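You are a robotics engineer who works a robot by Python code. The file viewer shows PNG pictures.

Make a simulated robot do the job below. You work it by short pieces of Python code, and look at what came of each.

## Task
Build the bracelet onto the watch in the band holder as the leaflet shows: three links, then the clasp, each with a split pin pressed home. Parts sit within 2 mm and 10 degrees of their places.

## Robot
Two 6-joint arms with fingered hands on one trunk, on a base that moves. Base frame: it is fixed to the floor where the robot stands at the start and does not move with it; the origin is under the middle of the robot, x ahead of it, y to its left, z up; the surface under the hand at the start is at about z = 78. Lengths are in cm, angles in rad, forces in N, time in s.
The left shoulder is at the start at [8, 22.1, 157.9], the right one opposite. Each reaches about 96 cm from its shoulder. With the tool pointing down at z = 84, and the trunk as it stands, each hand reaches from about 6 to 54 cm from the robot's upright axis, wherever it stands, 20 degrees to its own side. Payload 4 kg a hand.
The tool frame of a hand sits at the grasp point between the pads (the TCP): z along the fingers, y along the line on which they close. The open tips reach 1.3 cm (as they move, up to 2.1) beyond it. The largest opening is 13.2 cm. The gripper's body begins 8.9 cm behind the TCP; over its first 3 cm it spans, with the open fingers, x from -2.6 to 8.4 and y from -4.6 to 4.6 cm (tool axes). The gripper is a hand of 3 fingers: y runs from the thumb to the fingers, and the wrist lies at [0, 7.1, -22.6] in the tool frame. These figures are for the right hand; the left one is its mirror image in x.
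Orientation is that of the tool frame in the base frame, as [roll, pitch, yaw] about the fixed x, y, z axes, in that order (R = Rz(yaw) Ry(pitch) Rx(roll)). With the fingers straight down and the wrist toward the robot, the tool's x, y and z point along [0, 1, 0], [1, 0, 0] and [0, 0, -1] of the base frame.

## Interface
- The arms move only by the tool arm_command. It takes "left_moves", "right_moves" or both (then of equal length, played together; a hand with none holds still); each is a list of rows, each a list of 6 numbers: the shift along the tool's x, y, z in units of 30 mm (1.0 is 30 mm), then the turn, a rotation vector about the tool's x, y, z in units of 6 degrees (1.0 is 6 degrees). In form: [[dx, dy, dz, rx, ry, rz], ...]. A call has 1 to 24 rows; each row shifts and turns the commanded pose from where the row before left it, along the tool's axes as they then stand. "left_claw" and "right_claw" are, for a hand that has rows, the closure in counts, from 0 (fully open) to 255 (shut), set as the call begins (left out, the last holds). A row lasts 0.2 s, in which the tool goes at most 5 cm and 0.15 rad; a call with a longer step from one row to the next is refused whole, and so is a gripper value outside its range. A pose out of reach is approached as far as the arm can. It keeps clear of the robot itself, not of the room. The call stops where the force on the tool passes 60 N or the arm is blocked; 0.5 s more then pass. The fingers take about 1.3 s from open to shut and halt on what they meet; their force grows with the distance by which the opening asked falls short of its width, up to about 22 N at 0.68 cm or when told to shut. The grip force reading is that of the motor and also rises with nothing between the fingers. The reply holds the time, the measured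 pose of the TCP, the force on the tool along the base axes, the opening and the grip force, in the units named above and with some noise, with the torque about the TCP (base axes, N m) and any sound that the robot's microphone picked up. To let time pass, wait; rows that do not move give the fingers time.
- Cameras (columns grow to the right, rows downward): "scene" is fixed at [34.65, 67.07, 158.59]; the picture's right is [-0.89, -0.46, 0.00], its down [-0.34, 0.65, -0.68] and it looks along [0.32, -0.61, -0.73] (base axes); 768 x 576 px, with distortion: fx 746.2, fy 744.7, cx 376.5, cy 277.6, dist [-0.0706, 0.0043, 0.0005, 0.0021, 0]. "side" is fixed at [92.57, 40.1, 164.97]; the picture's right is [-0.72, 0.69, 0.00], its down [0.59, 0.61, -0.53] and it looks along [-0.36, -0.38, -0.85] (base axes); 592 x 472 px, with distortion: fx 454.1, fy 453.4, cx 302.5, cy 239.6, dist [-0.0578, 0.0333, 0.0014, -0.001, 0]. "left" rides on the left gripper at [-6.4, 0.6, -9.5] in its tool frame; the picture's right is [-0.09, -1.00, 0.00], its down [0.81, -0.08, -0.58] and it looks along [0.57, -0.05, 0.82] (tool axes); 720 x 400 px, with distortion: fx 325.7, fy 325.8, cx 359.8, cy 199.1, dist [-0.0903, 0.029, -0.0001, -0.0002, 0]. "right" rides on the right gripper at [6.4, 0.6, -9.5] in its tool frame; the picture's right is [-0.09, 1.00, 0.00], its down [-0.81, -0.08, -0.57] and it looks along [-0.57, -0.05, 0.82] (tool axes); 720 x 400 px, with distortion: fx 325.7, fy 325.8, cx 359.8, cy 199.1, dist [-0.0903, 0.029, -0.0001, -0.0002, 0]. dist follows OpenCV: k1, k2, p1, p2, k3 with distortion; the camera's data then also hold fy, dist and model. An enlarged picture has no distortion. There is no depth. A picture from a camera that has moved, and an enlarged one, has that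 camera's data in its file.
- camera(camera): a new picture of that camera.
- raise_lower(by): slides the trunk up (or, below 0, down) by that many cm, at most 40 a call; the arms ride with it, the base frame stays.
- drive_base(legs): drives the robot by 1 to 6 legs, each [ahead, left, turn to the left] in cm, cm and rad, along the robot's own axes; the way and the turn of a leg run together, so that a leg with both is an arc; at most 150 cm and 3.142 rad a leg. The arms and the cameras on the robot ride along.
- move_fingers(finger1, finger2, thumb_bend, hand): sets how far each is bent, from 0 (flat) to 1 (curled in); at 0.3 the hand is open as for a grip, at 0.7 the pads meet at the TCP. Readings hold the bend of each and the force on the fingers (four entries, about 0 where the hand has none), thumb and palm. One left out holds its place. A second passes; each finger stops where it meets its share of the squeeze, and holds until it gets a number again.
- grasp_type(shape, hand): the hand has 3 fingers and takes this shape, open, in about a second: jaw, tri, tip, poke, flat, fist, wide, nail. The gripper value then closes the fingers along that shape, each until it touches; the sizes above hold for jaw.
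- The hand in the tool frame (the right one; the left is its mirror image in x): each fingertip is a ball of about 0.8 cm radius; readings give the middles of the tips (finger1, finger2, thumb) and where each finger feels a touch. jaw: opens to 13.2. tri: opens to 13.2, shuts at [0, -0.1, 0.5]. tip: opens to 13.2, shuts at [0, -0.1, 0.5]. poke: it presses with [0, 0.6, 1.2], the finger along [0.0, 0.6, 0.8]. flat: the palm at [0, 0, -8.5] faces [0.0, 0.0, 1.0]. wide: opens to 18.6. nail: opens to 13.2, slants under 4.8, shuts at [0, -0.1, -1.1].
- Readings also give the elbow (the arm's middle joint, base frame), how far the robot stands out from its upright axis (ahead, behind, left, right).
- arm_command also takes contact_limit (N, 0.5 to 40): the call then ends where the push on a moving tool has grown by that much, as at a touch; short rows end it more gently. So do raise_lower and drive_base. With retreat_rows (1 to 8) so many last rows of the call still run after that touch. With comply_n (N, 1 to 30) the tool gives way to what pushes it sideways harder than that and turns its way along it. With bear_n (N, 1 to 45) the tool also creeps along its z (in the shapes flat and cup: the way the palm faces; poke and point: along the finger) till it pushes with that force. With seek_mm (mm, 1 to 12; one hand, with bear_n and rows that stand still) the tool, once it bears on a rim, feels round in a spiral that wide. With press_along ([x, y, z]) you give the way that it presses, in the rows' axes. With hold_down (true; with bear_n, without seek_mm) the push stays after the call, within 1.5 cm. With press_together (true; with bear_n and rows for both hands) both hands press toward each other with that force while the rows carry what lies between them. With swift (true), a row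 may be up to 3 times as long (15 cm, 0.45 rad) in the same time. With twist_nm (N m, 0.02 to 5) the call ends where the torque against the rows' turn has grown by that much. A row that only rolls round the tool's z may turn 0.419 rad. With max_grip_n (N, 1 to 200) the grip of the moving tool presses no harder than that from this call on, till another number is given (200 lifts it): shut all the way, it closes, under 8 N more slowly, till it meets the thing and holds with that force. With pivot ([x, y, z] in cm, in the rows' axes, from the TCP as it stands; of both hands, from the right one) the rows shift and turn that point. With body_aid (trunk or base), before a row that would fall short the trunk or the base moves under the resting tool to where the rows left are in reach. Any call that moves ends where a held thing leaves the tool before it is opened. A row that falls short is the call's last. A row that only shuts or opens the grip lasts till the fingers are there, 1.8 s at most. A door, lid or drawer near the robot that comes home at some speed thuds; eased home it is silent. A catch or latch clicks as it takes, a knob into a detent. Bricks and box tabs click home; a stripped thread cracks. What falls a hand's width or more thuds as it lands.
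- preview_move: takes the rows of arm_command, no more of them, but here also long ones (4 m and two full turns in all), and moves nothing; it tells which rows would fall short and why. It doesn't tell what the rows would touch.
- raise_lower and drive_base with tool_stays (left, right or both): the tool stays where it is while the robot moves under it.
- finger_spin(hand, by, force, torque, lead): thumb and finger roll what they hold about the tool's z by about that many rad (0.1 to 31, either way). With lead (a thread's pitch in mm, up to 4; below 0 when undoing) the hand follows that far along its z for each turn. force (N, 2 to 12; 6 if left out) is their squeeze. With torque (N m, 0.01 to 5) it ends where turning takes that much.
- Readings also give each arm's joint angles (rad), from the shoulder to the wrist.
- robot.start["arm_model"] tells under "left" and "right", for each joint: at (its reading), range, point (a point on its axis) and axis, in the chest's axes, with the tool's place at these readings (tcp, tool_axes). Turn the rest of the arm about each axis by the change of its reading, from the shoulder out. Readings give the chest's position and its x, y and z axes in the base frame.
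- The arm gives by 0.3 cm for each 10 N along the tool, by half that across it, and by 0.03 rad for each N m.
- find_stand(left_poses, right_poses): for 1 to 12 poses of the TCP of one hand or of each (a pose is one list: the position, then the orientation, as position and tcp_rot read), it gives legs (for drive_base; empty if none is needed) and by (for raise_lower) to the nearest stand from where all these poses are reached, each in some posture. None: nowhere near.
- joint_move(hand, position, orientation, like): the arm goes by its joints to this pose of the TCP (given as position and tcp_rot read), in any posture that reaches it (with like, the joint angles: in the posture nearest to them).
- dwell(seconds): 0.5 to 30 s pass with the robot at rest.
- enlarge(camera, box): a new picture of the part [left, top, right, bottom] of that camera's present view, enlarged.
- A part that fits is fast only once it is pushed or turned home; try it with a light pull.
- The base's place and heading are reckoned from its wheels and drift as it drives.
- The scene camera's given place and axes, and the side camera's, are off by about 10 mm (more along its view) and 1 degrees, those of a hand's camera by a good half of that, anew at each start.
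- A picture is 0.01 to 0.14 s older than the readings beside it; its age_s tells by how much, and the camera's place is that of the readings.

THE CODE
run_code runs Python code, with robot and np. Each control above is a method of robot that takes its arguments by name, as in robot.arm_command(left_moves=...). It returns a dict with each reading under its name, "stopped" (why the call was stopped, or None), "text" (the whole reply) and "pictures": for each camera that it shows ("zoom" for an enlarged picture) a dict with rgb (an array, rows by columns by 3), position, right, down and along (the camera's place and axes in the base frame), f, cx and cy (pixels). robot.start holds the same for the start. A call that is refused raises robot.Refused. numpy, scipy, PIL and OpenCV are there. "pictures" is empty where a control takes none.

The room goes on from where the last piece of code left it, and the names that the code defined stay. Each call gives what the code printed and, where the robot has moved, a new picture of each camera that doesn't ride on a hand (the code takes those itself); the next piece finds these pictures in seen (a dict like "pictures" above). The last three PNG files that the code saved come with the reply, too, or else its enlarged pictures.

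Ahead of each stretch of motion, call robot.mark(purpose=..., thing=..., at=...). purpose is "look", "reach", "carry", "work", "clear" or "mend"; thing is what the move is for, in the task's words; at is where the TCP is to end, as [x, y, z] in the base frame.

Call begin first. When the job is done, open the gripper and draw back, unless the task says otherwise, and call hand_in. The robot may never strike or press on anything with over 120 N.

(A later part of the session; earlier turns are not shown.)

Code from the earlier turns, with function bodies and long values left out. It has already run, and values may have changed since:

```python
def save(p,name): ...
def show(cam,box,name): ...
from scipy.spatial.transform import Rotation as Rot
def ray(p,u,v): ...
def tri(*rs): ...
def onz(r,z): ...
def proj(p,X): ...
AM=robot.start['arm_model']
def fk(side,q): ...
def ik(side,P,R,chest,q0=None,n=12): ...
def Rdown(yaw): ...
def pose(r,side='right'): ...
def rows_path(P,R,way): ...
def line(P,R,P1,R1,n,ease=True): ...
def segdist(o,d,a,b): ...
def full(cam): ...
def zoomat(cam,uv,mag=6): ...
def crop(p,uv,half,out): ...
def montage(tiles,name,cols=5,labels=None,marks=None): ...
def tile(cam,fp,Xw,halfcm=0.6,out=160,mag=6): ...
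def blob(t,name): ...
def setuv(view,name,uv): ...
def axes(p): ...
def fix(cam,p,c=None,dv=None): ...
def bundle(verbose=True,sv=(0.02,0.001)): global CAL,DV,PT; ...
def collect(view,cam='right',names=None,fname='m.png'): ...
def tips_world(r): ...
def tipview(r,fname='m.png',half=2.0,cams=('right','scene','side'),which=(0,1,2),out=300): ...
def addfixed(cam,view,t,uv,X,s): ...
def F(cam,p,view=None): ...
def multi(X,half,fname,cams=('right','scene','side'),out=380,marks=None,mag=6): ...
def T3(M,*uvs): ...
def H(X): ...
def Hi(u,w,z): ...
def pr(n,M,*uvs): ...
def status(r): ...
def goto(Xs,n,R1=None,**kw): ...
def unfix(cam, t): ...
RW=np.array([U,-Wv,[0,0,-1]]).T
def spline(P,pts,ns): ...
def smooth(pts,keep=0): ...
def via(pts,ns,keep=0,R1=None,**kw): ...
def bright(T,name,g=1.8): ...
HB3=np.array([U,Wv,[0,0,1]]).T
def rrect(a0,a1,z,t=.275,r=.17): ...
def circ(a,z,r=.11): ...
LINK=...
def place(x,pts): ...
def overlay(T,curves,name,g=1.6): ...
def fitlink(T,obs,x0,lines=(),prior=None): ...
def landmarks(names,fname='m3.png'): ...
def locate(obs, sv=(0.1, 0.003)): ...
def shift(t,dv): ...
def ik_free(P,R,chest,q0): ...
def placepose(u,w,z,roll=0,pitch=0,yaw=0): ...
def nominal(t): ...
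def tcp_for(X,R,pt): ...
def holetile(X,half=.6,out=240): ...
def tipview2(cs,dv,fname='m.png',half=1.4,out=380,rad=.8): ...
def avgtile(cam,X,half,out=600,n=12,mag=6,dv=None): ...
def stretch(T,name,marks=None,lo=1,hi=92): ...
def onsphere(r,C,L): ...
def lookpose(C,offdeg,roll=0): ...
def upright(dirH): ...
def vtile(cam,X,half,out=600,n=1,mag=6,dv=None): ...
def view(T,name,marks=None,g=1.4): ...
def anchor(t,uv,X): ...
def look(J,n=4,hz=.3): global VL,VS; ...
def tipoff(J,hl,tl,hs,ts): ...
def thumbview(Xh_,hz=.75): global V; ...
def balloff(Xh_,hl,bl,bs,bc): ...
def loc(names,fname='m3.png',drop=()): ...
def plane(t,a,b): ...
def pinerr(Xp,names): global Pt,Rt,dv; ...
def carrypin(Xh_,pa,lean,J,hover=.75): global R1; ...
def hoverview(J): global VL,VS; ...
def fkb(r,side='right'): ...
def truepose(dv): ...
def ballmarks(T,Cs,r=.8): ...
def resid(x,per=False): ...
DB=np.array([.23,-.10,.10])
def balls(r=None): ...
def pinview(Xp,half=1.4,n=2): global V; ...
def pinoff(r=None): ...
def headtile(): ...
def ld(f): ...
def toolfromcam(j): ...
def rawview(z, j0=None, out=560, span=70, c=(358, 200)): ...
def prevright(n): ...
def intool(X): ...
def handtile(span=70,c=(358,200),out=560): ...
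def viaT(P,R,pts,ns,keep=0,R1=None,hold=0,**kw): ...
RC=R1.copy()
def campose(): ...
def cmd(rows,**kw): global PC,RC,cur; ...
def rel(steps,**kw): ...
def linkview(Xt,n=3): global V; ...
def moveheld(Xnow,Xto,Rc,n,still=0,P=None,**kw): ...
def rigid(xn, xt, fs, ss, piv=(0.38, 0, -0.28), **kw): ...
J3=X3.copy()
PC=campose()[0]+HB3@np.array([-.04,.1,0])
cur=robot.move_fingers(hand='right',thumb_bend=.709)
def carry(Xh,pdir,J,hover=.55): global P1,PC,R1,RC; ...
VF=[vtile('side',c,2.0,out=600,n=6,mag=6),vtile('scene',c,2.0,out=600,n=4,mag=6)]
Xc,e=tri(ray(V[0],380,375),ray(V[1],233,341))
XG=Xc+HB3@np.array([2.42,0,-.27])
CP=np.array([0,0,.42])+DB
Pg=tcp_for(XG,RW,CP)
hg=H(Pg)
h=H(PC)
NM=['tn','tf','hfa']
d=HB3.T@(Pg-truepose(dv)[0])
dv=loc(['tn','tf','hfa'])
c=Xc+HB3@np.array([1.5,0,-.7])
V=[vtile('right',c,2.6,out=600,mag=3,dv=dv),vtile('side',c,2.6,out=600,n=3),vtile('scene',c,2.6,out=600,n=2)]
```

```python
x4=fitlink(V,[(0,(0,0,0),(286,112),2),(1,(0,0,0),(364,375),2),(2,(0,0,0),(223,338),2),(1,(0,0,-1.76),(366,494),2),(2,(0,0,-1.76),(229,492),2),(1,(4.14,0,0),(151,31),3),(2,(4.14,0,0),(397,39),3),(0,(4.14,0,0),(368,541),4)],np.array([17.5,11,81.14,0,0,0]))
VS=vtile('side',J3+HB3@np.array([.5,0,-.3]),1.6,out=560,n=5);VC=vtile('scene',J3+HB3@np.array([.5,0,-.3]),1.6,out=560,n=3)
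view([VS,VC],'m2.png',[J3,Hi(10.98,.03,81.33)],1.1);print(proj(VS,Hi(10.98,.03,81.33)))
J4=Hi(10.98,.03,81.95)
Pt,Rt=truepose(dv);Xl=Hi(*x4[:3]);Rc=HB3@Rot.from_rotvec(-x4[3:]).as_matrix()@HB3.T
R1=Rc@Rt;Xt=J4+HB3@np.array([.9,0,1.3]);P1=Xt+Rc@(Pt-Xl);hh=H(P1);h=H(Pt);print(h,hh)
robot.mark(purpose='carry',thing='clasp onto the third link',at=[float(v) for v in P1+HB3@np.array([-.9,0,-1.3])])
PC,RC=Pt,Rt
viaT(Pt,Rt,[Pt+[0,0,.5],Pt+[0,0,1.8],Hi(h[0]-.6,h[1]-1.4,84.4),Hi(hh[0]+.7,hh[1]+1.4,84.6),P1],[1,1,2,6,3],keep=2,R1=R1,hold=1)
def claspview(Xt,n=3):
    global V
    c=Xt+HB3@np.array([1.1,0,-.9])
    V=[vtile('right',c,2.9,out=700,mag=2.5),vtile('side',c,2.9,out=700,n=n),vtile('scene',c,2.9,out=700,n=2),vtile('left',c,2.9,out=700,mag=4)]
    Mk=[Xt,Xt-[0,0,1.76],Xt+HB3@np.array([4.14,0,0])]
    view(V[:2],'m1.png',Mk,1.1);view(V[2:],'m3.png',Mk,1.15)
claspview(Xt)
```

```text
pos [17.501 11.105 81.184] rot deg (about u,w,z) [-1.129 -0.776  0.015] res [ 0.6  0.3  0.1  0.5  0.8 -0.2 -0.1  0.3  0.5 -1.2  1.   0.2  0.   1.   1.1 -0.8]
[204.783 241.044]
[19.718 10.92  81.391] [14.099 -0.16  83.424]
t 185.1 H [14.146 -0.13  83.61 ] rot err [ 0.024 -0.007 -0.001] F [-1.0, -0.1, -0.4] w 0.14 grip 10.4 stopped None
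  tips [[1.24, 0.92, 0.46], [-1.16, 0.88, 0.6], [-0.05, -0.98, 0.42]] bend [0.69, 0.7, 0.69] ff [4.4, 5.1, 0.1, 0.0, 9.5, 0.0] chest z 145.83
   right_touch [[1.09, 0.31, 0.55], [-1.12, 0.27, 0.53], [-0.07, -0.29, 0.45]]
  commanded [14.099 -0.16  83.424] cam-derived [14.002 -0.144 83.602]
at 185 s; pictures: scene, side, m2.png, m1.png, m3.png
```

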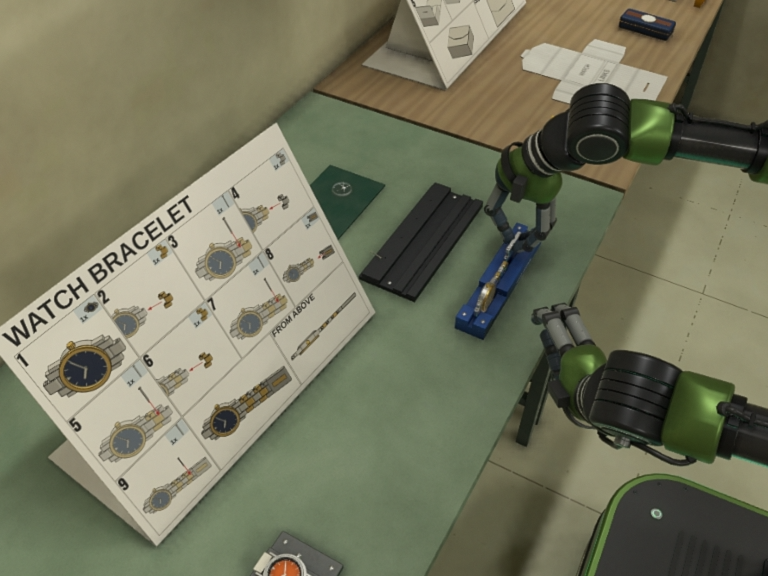

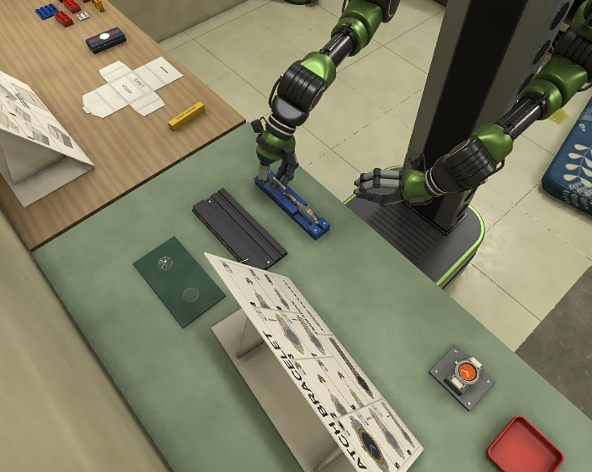

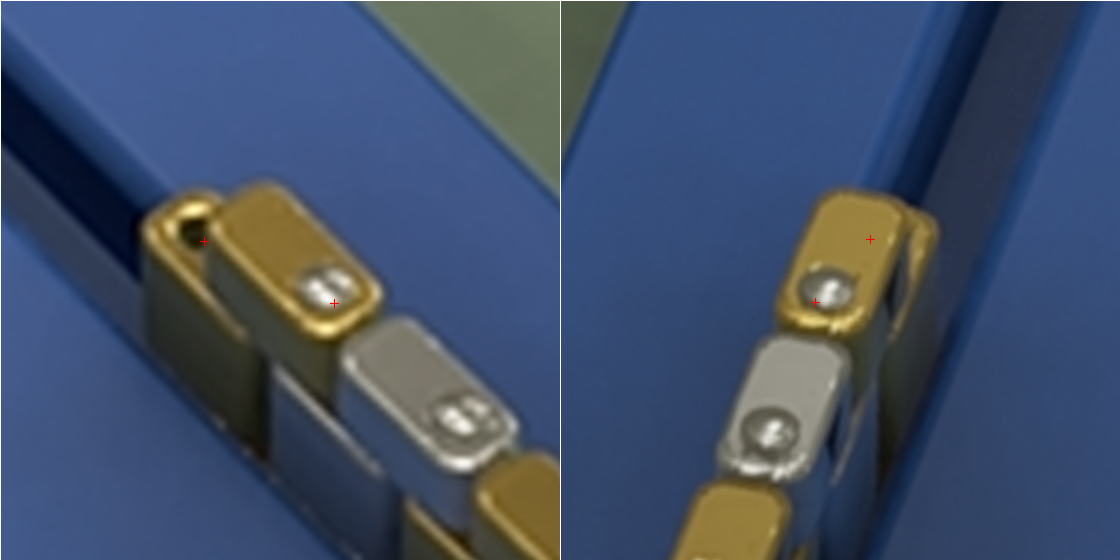

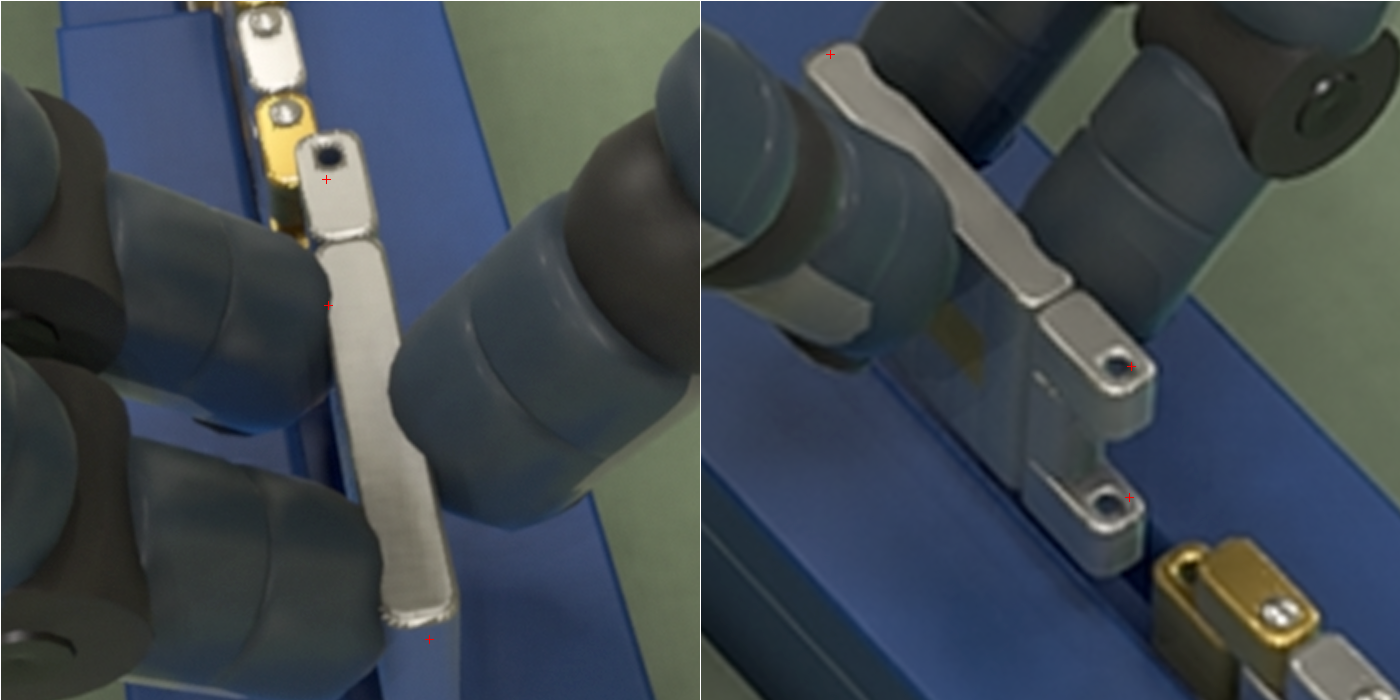

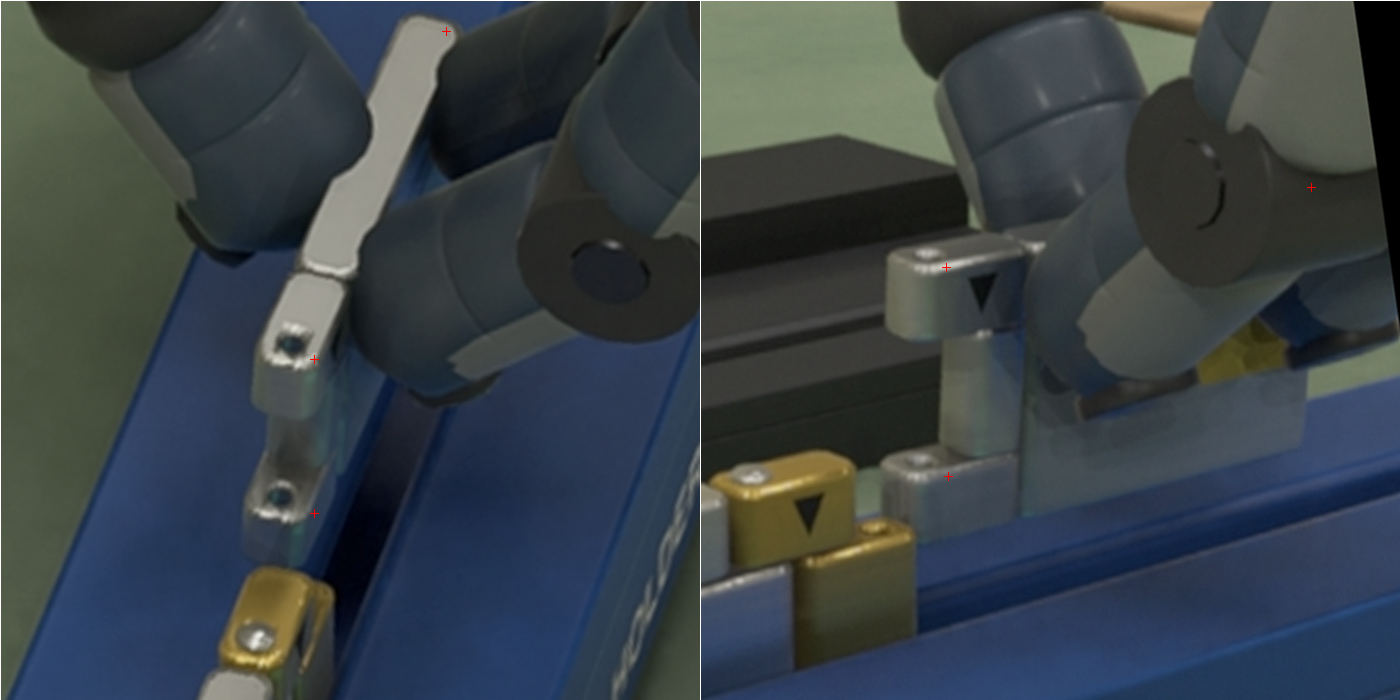

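```python
X3,e=tri(ray(VS,328,289),ray(VC,267,289));Xg=onz(ray(VS,197,233),81.33);print('J3 head',H(X3),'tongue',H(Xg))
J3=X3.copy();J4=Xg.copy();J4[2]=81.95
Va=[anchor(V[0],(284,112),X3),V[1],V[2]]
x4=fitlink(Va,[(0,(0,0,0),(328,155),3),(1,(0,0,0),(418,363),2),(2,(0,0,0),(291,343),2),(1,(0,0,-1.76),(407,502),2),(2,(0,0,-1.76),(280,496),2),(1,(4.14,0,0),(125,48),3),(2,(4.14,0,0),(433,18),3),(0,(4.14,0,0),(420,614),5)],np.array([11.9,.1,83.3,0,0,0]))
overlay(Va,[place(x4,c) for c in (LINK[0],LINK[4],LINK[5])]+[place(x4,[(.9,.275,0),(4.16,.275,0),(4.16,-.275,0),(.9,-.275,0)])],'m1.png',1.2)
```

```text
J3 head [ 9.907 -0.016 81.958] tongue [11.053  0.029 81.33 ]
pos [11.823  0.182 83.451] rot deg (about u,w,z) [ 4.139  0.091 -1.211] res [ 3.6 -0.4  1.3  0.7  1.7  0.   0.3  0.3  0.1 -0.8  1.   0.1  1.3  0.   2.9  0.6]
at 185 s; pictures: none, as the robot has not moved
```

```python
x4=fitlink(Va,[(1,(0,0,0),(418,363),2),(2,(0,0,0),(291,343),2),(1,(0,0,-1.76),(407,502),2),(2,(0,0,-1.76),(280,496),2),(1,(4.14,0,0),(125,48),3),(2,(4.14,0,0),(433,18),3)],x4)
xt=np.array([11.85,.02,82.6,0,0,0])
rigid(x4,xt,[.6,1,1],[.5,1,1],piv=(2.4,0,-1.2),gs=[.6,1,1]) if False else None
def rigid2(xn,xt,fs,zs,us,piv=(2.4,0,-1.2),**kw):
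    A=place(xn,piv)[0];Bq=place(xt,piv)[0];dH=HB3.T@(Bq-A)
    w=HB3@(Rot.from_rotvec(xt[3:])*Rot.from_rotvec(xn[3:]).inv()).as_rotvec();P=campose()[0];way=[]
    for f,z,u in zip(fs,zs,us):
        Rf=Rot.from_rotvec(w*f).as_matrix();way.append((A+HB3@(dH*[u,f,z])+Rf@(P-A),Rf@RC))
    print('pivot shift',dH,'turn',np.degrees(HB3.T@w));return cmd(rows_path(P,RC,way),**kw)
xt=np.array([11.85,.02,82.1,0,0,0])
rigid2(x4,xt,[.6,1,1,1,1,1],[.08,.22,.45,.7,.88,1],[.6,1,1,1,1,1],contact_limit=4)
claspview(Hi(*xt[:3]))
```

```text
pos [11.828  0.203 83.453] rot deg (about u,w,z) [ 3.43   0.187 -1.123] res [ 0.1  1.1  0.6 -0.5  0.2  0.3  0.2 -0.9 -0.   0.6  0.3 -0.2]
pivot shift [ 0.026 -0.208 -1.346] turn [-3.43  -0.187  1.123]
t 186.8 H [14.21  -0.217 82.19 ] rot err [-0.035 -0.003 -0.016] F [0.4, 0.0, 0.6] w 0.14 grip 9.9 stopped None
  tips [[1.24, 0.92, 0.46], [-1.16, 0.88, 0.6], [-0.05, -0.98, 0.42]] bend [0.69, 0.7, 0.69] ff [4.3, 5.0, 0.1, 0.0, 10.0, 0.0] chest z 145.83
   right_touch [[1.14, 0.35, 0.43], [-1.11, 0.29, 0.5], [0.04, -0.3, 0.43]]
  commanded [14.127 -0.29  82.097] cam-derived [14.103 -0.26  82.274]
at 187 s; pictures: scene, side, m1.png, m3.png
```

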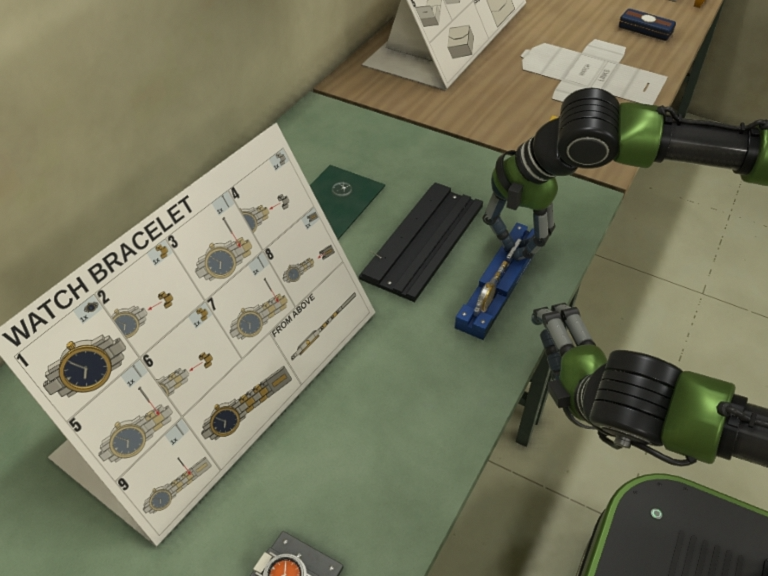

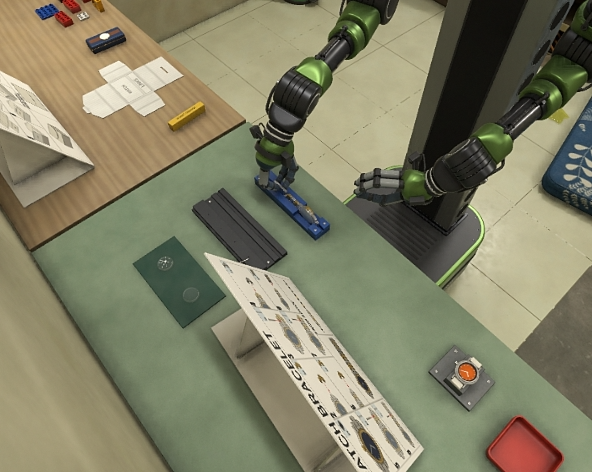

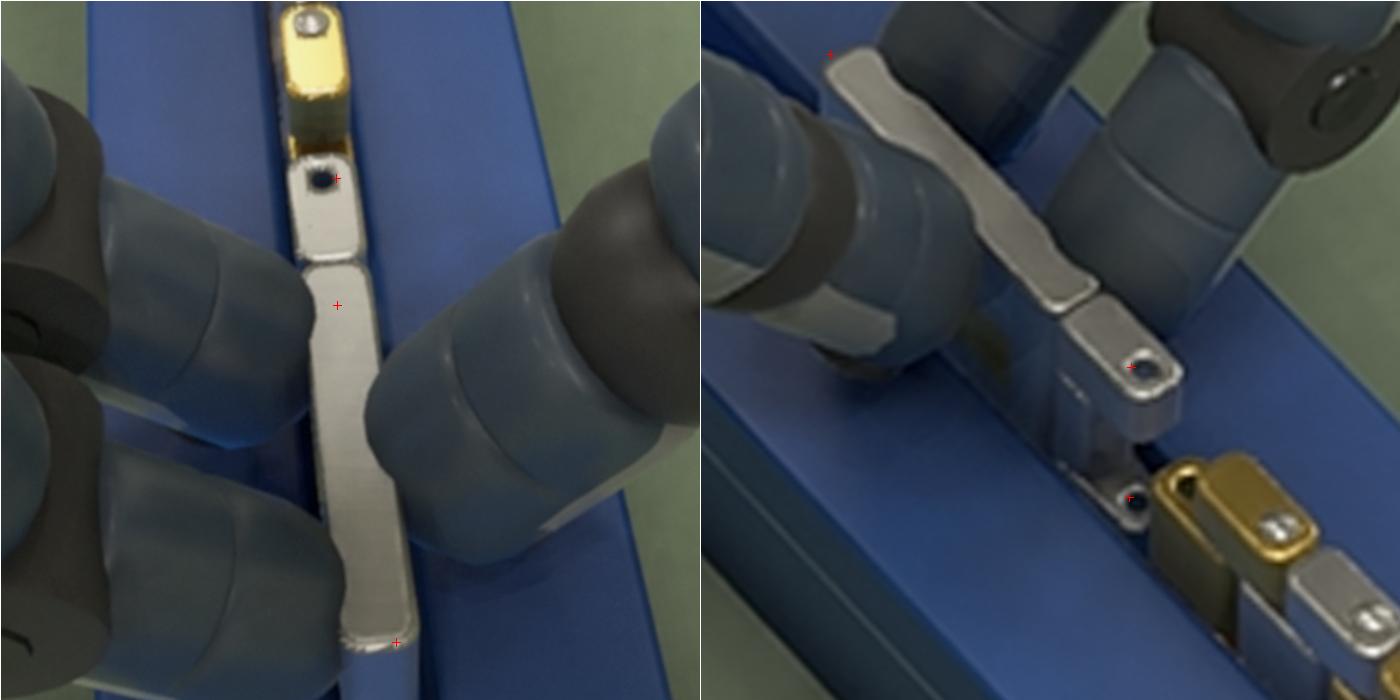

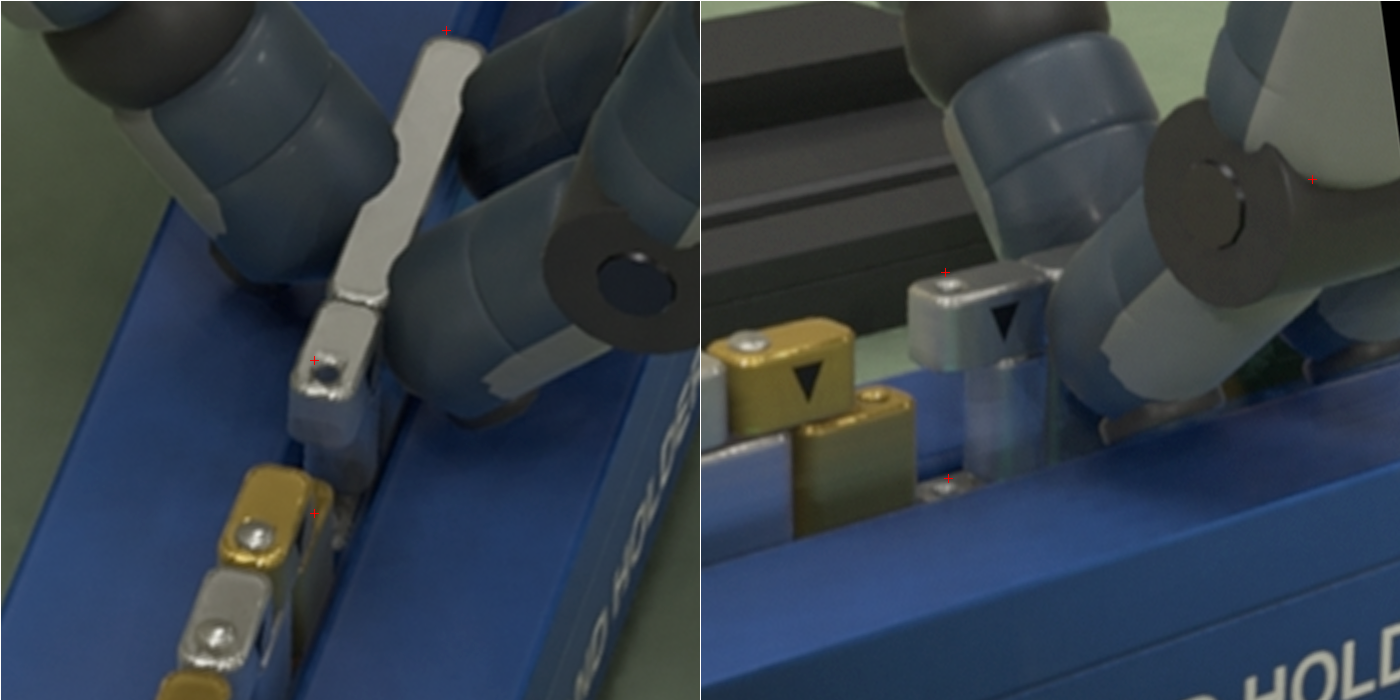

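```python
print(proj(V[1],J3),proj(V[2],J3),proj(V[3],J3),proj(V[3],J4-[0,0,.62]))
Va=[anchor(V[0],(311,23),J3+[0,0,.03]),V[1],V[2],anchor(V[3],(175,395),J4-[0,0,.63])];print(proj(Va[3],J3))
x4=fitlink(Va,[(0,(0,0,0),(322,179),3),(1,(0,0,0),(443,369),2),(2,(0,0,0),(325,372),2),(1,(0,0,-1.76),(435,499),2),(1,(4.14,0,0),(147,54),3),(2,(4.14,0,0),(456,42),3),(3,(0,0,0),(248,287),1.5),(3,(0,0,-1.76),(247,488),3)],xt)
for p in[(0,0,-1.76),(4.14,0,0),(4.14,0,-2.4)]: print(p,H(place(x4,p)[0]))
```

```text
[579.434 526.949] [254.345 535.53 ] [ 52.195 341.129] [168.325 384.597]
[ 58.849 350.343]
pos [11.771 -0.063 82.089] rot deg (about u,w,z) [ 2.411 -0.206 -0.418] res [ 1.1 -2.2  0.9  0.3 -1.8 -0.8  0.5  1.9 -0.1 -0.2  0.2 -1.1  2.4  0.2  0.5  0.9]
(0, 0, -1.76) [11.778  0.011 80.33 ]
(4.14, 0, 0) [15.911 -0.093 82.103]
(4.14, 0, -2.4) [15.92   0.008 79.705]
at 187 s; pictures: none, as the robot has not moved
```

```python
J4=Hi(11.09,.0,81.95)
xn=np.array([11.775,-.055,82.05,np.radians(1.8),0,np.radians(-.3)]);xt=np.array([11.11,0,81.96,0,0,0])
rigid2(xn,xt,[.7,1,1,1,1],[.7,1,1,1,1],[.05,.3,.62,.86,1],contact_limit=4)
claspview(J4,5)
```

```text
pivot shift [-0.665  0.03  -0.09 ] turn [-1.8  0.   0.3]
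t 188.1 H [13.663 -0.081 82.26 ] rot err [-0.066 -0.005 -0.023] F [0.0, 0.2, 0.4] w 0.15 grip 9.5 stopped None
  tips [[1.24, 0.92, 0.46], [-1.25, 0.84, 0.45], [-0.05, -0.98, 0.42]] bend [0.7, 0.7, 0.69] ff [4.8, 5.3, 0.1, 0.1, 10.0, 0.1] chest z 145.83
   right_touch [[1.23, 0.31, 0.52], [-1.1, 0.25, 0.53], [0.05, -0.31, 0.47]]
  commanded [13.463 -0.216 82.013] cam-derived [13.511 -0.175 82.19 ]
at 188 s; pictures: scene, side, m1.png, m3.png
```

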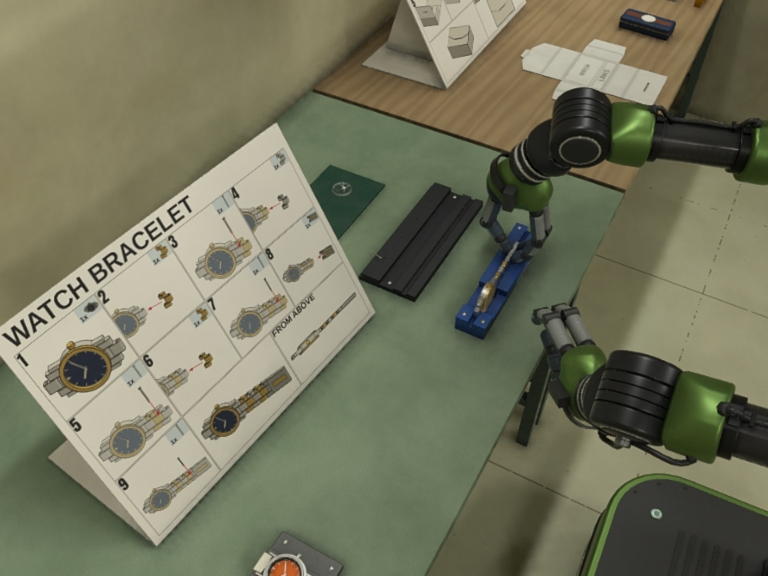

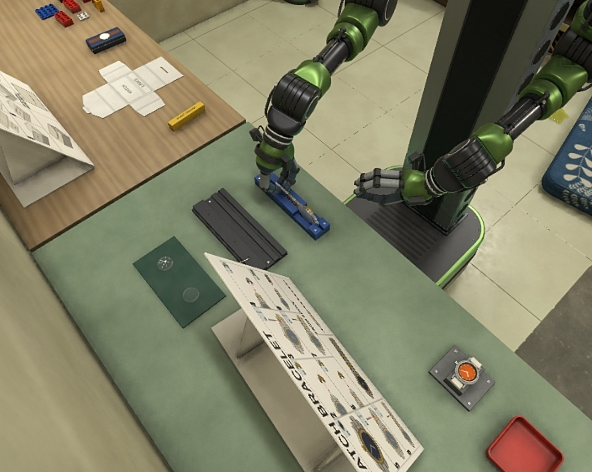

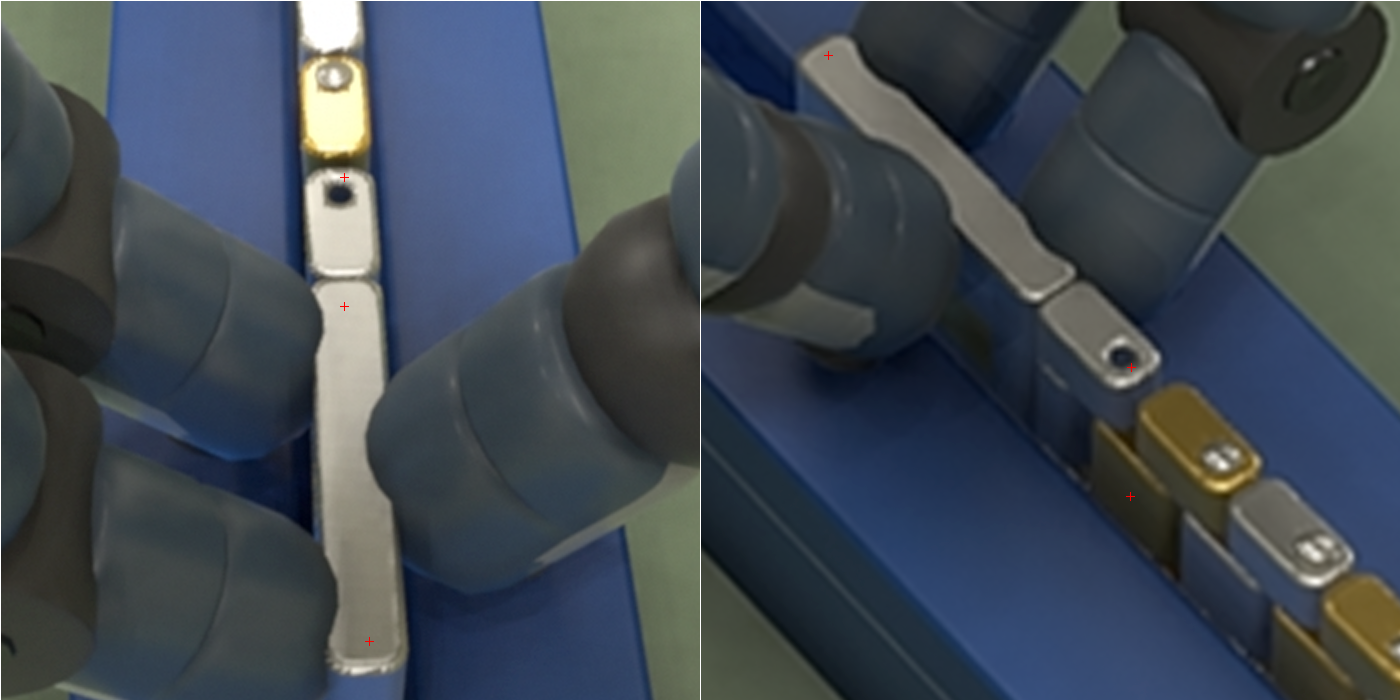

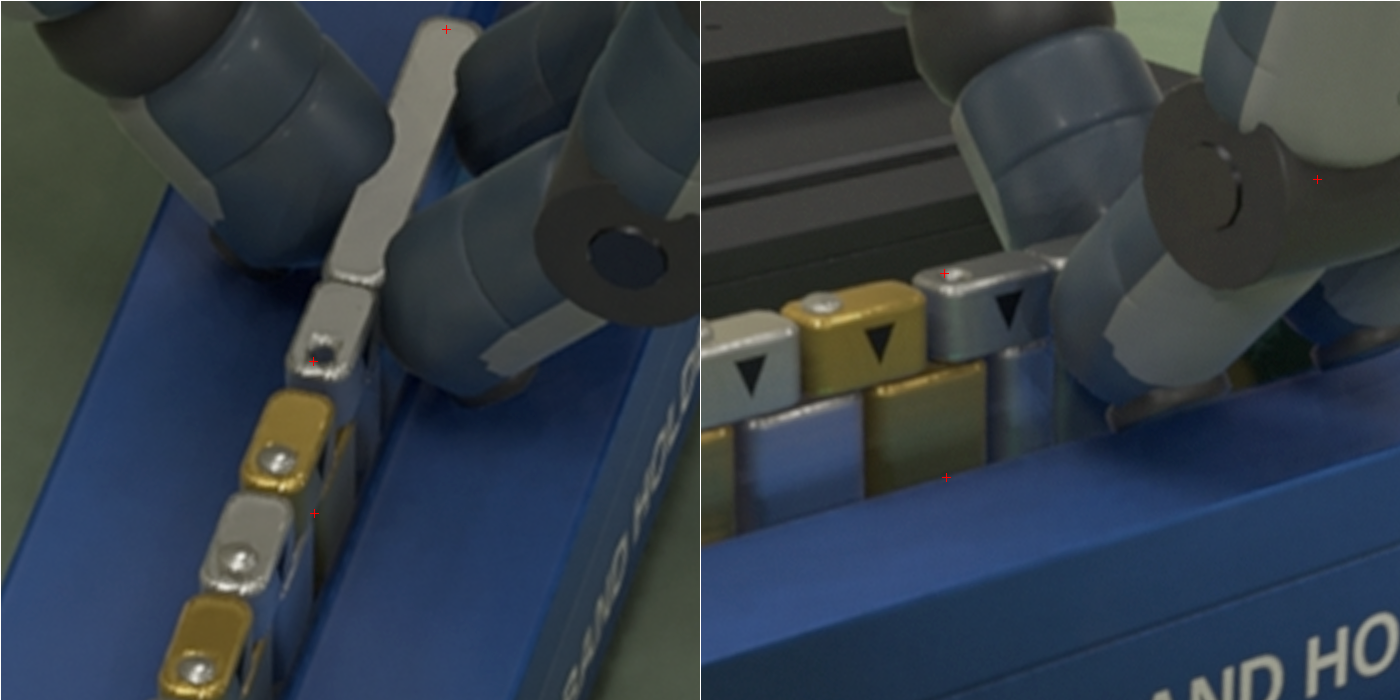

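```python
X4,e=tri(ray(V[1],423,356),ray(V[2],322,353));X3,e=tri(ray(V[1],521,457),ray(V[2],276,460));X2,e=tri(ray(V[1],616,550),ray(V[2],238,559));print(H(X2),H(X3),H(X4),np.linalg.norm((X3-X2)[:2]),np.linalg.norm((X4-X3)[:2]))
```

```text
[ 8.696 -0.032 81.988] [ 9.917 -0.012 81.952] [11.243 -0.028 81.92 ] 1.2208707500502485 1.3260297231022395
at 188 s; pictures: none, as the robot has not moved
```

```python
rel([(-.07,0,0),(-.06,0.01,0)],contact_limit=4)
def jointview(X,n=5):
    global V
    V=[vtile('right',X,2.0,out=600,mag=4),vtile('side',X,2.0,out=600,n=n),vtile('scene',X,2.0,out=600,n=3)]
    view(V,'m1.png',None,1.1)
jointview(J3)
VL=vtile('left',J3-[0,0,.5],2.0,out=700,n=2);view([VL],'m2.png',None,1.1)
```

```text
t 189.0 H [13.469 -0.21  82.1  ] rot err [-0.066 -0.005 -0.023] F [-0.4, 0.1, 0.1] w 0.15 grip 9.8 stopped None
  tips [[1.24, 0.92, 0.46], [-1.25, 0.84, 0.45], [-0.05, -0.98, 0.42]] bend [0.7, 0.7, 0.69] ff [4.9, 5.2, 0.0, 0.0, 10.2, 0.1] chest z 145.82
   right_touch [[1.2, 0.31, 0.44], [-1.12, 0.31, 0.45], [-0.08, -0.3, 0.41]]
  commanded [13.333 -0.206 82.013] cam-derived [13.273 -0.215 82.13 ]
at 189 s; pictures: scene, side, m1.png, m2.png
```

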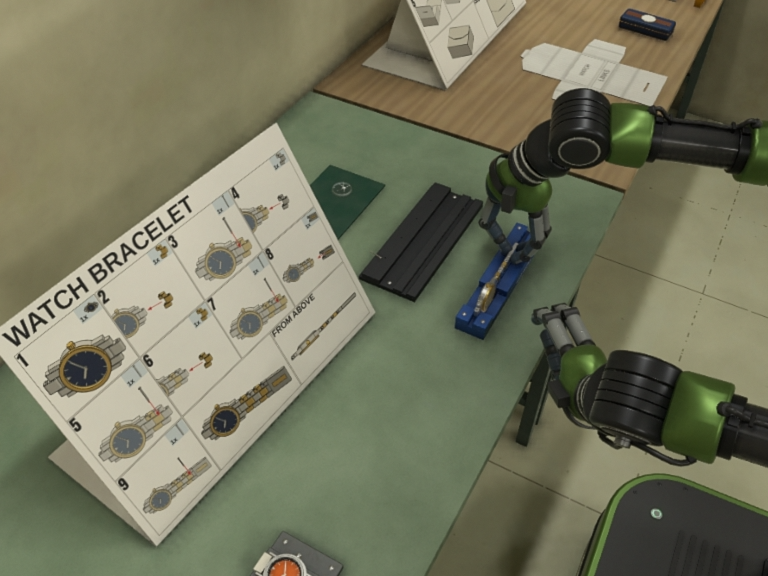

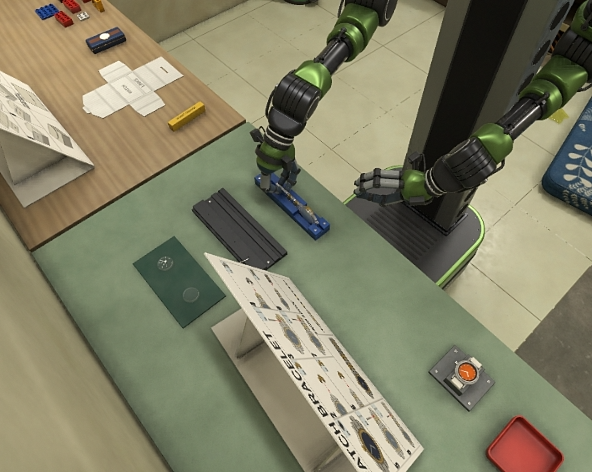

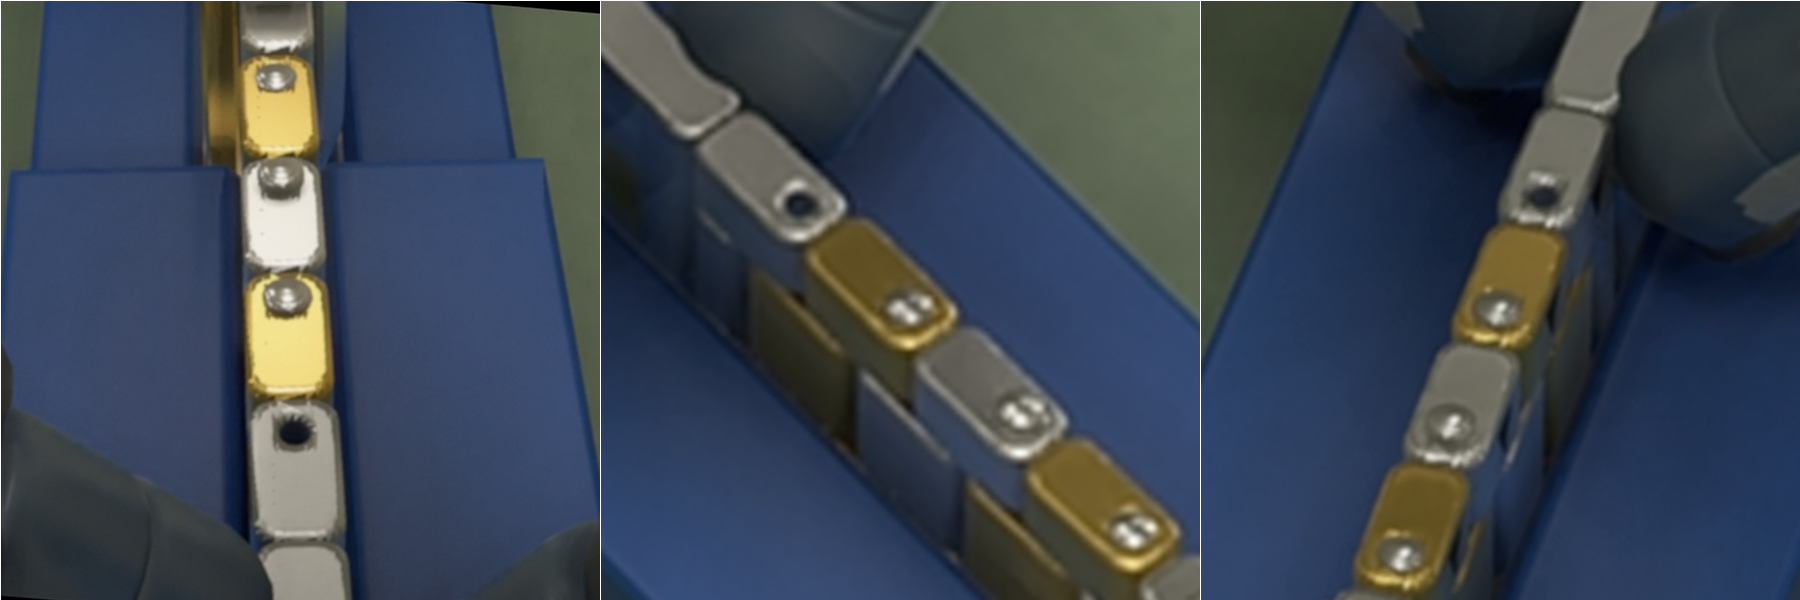

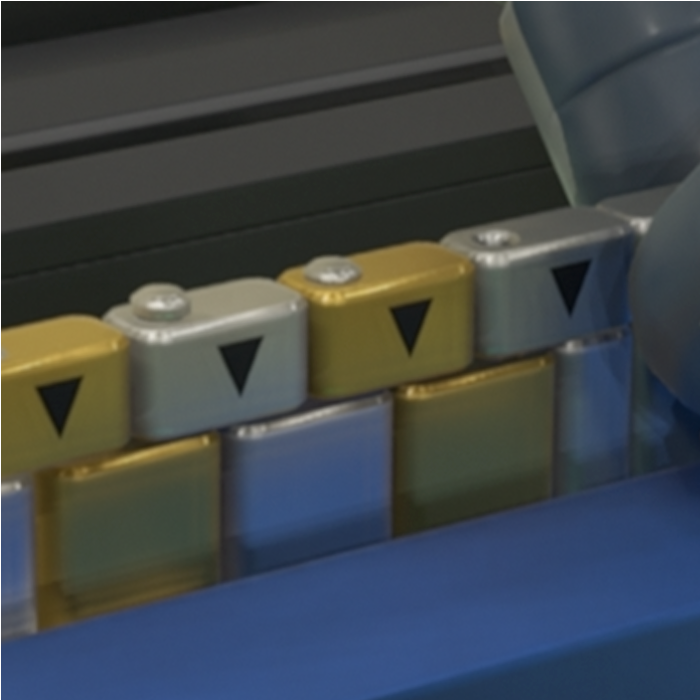

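```python
X4,e=tri(ray(V[1],199,203),ray(V[2],343,195));X3,e=tri(ray(V[1],309,307),ray(V[2],298,308));print(H(X3),H(X4),np.linalg.norm((X4-X3)[:2]));J4=X4.copy();J4[2]=81.95
sc=fix('scene',full('scene'));sd=fix('side',full('side'))
for n,a,b in[('leaflet top right',(278,124),(205,253))]:
    X,e=tri(ray(sc,*a),ray(sd,*b));print(n,X,H(X),e)
print('leaflet bottom right',H(onz(ray(sc,375,314),78.1)),'bottom left',H(onz(ray(sc,158,545),78.1)))
for uv in[(625,192),(560,325),(490,465),(432,575)]: print('edge',onz(ray(sc,*uv),78.1),H(onz(ray(sc,*uv),78.1)))
Xhd,e=tri(ray(VF[0],468,262),ray(VF[1],426,370));print('head',H(Xhd),e)
print('tip',H(onz(ray(VF[1],184,215),79.57)),'edge',[H(onz(ray(VF[1],*uv),79.52)) for uv in[(548,8),(330,280),(70,595)]],[H(onz(ray(VF[0],*uv),79.52)) for uv in[(158,5),(300,275),(385,428)]])
Xm,e=tri(ray(VF[0],300,291),ray(VF[1],305,293));print('near edge',H(Xm),e)
```

```text
[ 9.823 -0.025 81.963] [10.98  -0.01  81.928] 1.15662743392183
leaflet top right [ 79.877   3.923 104.116] [ -2.544  27.752 104.116] [np.float64(0.03499752635034734), np.float64(0.034997526350347176)]
leaflet bottom right [-4.241 12.983 78.1  ] bottom left [-45.7    17.262  78.1  ]
edge [ 40.297 -36.386  78.1  ] [ 39.46  -10.024  78.1  ]
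edge [41.303 -3.598 78.1  ] [  6.659 -10.455  78.1  ]
edge [42.115 21.232 78.1  ] [-18.182 -10.731  78.1  ]
edge [42.822 36.542 78.1  ] [-33.509 -10.695  78.1  ]
head [ 4.523 16.989 79.721] [np.float64(0.012323264627559847), np.float64(0.01232326462755062)]
tip [ 5.141 19.191 79.57 ] edge [array([ 8.149, 18.076, 79.52 ]), array([ 5.134, 18.06 , 79.52 ]), array([ 1.739, 18.086, 79.52 ])] [array([ 7.32, 17.94, 79.52]), array([ 5.014, 17.996, 79.52 ]), array([ 3.715, 18.   , 79.52 ])]
near edge [ 4.838 18.082 79.644] [np.float64(0.0017826609777633453), np.float64(0.0017826609777731013)]
at 189 s; pictures: none, as the robot has not moved
```

```python
chest=np.array(cur['chest position'])
Xtip=Hi(5.17,19.3,79.56);hd=HB3.T@(Xhd-Xtip);hd[2]=0;hd/=np.linalg.norm(hd);print('head direction',hd)
def frame(xH,zH):
    x=HB3@np.array(xH,float);z=HB3@np.array(zH,float);x/=np.linalg.norm(x);z-=x*(x@z);z/=np.linalg.norm(z);return np.array([x,np.cross(z,x),z]).T
RN=frame(hd,[0,0,-1]);PN=Xhd-RN@np.array([1.2,-.1,0]);PN[2]=79.9
print('pick',H(PN),np.round(ik('right',PN,RN,chest),2))
for gam in(60,75,90,105):
  for pitch in(0,):
    g=np.radians(gam);Rp=frame([0,0,1],[-np.cos(g),np.sin(g),0]);Pp=J4+[0,0,1.55]
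    for dz in(0,-8):
        sol=ik('right',Pp,Rp,chest+[0,0,dz]);print('place',gam,dz,np.round(sol,2).tolist())
        if sol:
            q=np.zeros(7);q[[0,1,3,4,5,6]]=sol[0];_,_,pts=fk('right',q);print('   elbow',(pts[3]+chest+[0,0,dz]).round(1),'wrist',(pts[5]+chest+[0,0,dz]).round(1))
print(cur['right_joint angles'])
```

```text
head direction [-0.27  -0.963  0.   ]
pick [ 4.75  18.172 79.9  ] []
place 60 0 [[0.11, -0.01, 0.88, 1.75, -1.36, -0.72], [0.11, -0.01, 0.88, -1.39, 1.36, 2.43]]
   elbow [ 11.1 -22.5 108.3] wrist [ 34.8 -25.1  83.5]
place 60 -8 [[0.11, -0.18, 1.34, 1.68, -1.31, -0.41], [0.11, -0.18, 1.34, -1.46, 1.31, 2.73]]
   elbow [  4.9 -21.8 100.3] wrist [ 34.8 -25.1  83.5]
place 75 0 [[-0.08, -0.12, 0.99, 2.09, -1.03, -0.84], [-0.08, -0.12, 0.99, -1.05, 1.03, 2.3]]
   elbow [  7.1 -22.1 108.2] wrist [ 31.  -20.2  83.5]
place 75 -8 [[-0.08, -0.27, 1.43, 1.92, -0.91, -0.53], [-0.08, -0.27, 1.43, -1.22, 0.91, 2.61]]
   elbow [  1.3 -22.6 100.7] wrist [ 31.  -20.2  83.5]
place 90 0 [[-0.35, -0.14, 1.02, 2.68, -0.74, -1.22], [-0.35, -0.15, 1.02, -0.46, 0.74, 1.92]]
   elbow [  6.2 -22.7 108.2] wrist [ 28.7 -14.5  83.5]
place 90 -8 [[-0.35, -0.3, 1.45, 2.48, -0.51, -0.98], [-0.35, -0.3, 1.45, -0.66, 0.51, 2.16]]
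   elbow [  0.8 -24.6 100.9] wrist [ 28.7 -14.5  83.5]
place 105 0 [[-0.6, -0.09, 0.97, 0.32, 0.71, 1.33], [-0.6, -0.09, 0.97, -2.82, -0.71, -1.81]]
   elbow [  8.1 -21.9 108.2] wrist [27.9 -8.3 83.5]
place 105 -8 [[-0.6, -0.25, 1.41, 0.49, 0.45, 1.13], [-0.6, -0.25, 1.41, -2.65, -0.45, -2.01]]
   elbow [  3.2 -25.2 100.6] wrist [27.9 -8.3 83.5]
[-0.291, 0.033, 0.0, 1.555, -0.213, -0.99, -2.765]
at 189 s; pictures: none, as the robot has not moved
```

```python
for dz in(0,-3,-6,-10,-14):
    sol=ik('right',PN,RN,chest+[0,0,dz]);print(dz,np.round(sol,2).tolist())
    if sol:
        q=np.zeros(7);q[[0,1,3,4,5,6]]=sol[0];_,_,pts=fk('right',q);print('   elbow',H(pts[3]+chest+[0,0,dz]).round(1),'wrist',H(pts[5]+chest+[0,0,dz]).round(1))
RNl=frame(-hd,[0,0,-1])
for dz in(0,-6):
    sol=ik('left',PN,RNl,chest+[0,0,dz]);print('left',dz,np.round(sol,2).tolist())
    if sol:
        q=np.zeros(7);q[[0,1,3,4,5,6]]=sol[0];_,_,pts=fk('left',q);print('   elbow',H(pts[3]+chest+[0,0,dz]).round(1),'wrist',H(pts[5]+chest+[0,0,dz]).round(1))
print(robot.preview_move(right_moves=rows_path(PC,RC,[(PC+[0,0,5],RW),(PN+[0,0,4],RN),(PN,RN)]))['text'])
print(robot.find_stand(right_poses=[[float(v) for v in np.r_[PN,Rot.from_matrix(RN).as_euler('xyz')]]])['text'])
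```

```text
0 []
-3 []
-6 []
-10 []
-14 []
left 0 []
left -6 []
right hand would fall short: row 2, 3 (row 2: the arm is stretched; short by 5.4 cm and 0.471 rad; the last pose is in reach with the trunk moved by -25.0 cm; with body_aid the robot looks for a place from which the rows are in reach)
right fingertips at the last pose, as now bent (base frame): [[69.2, -1.9, 79.3], [71.5, -2.7, 79.3], [69.8, -4.0, 79.4]]
legs: [[30.0, 15.0, 0.0]]
by: 0.0
at 189 s; pictures: scene, side
```

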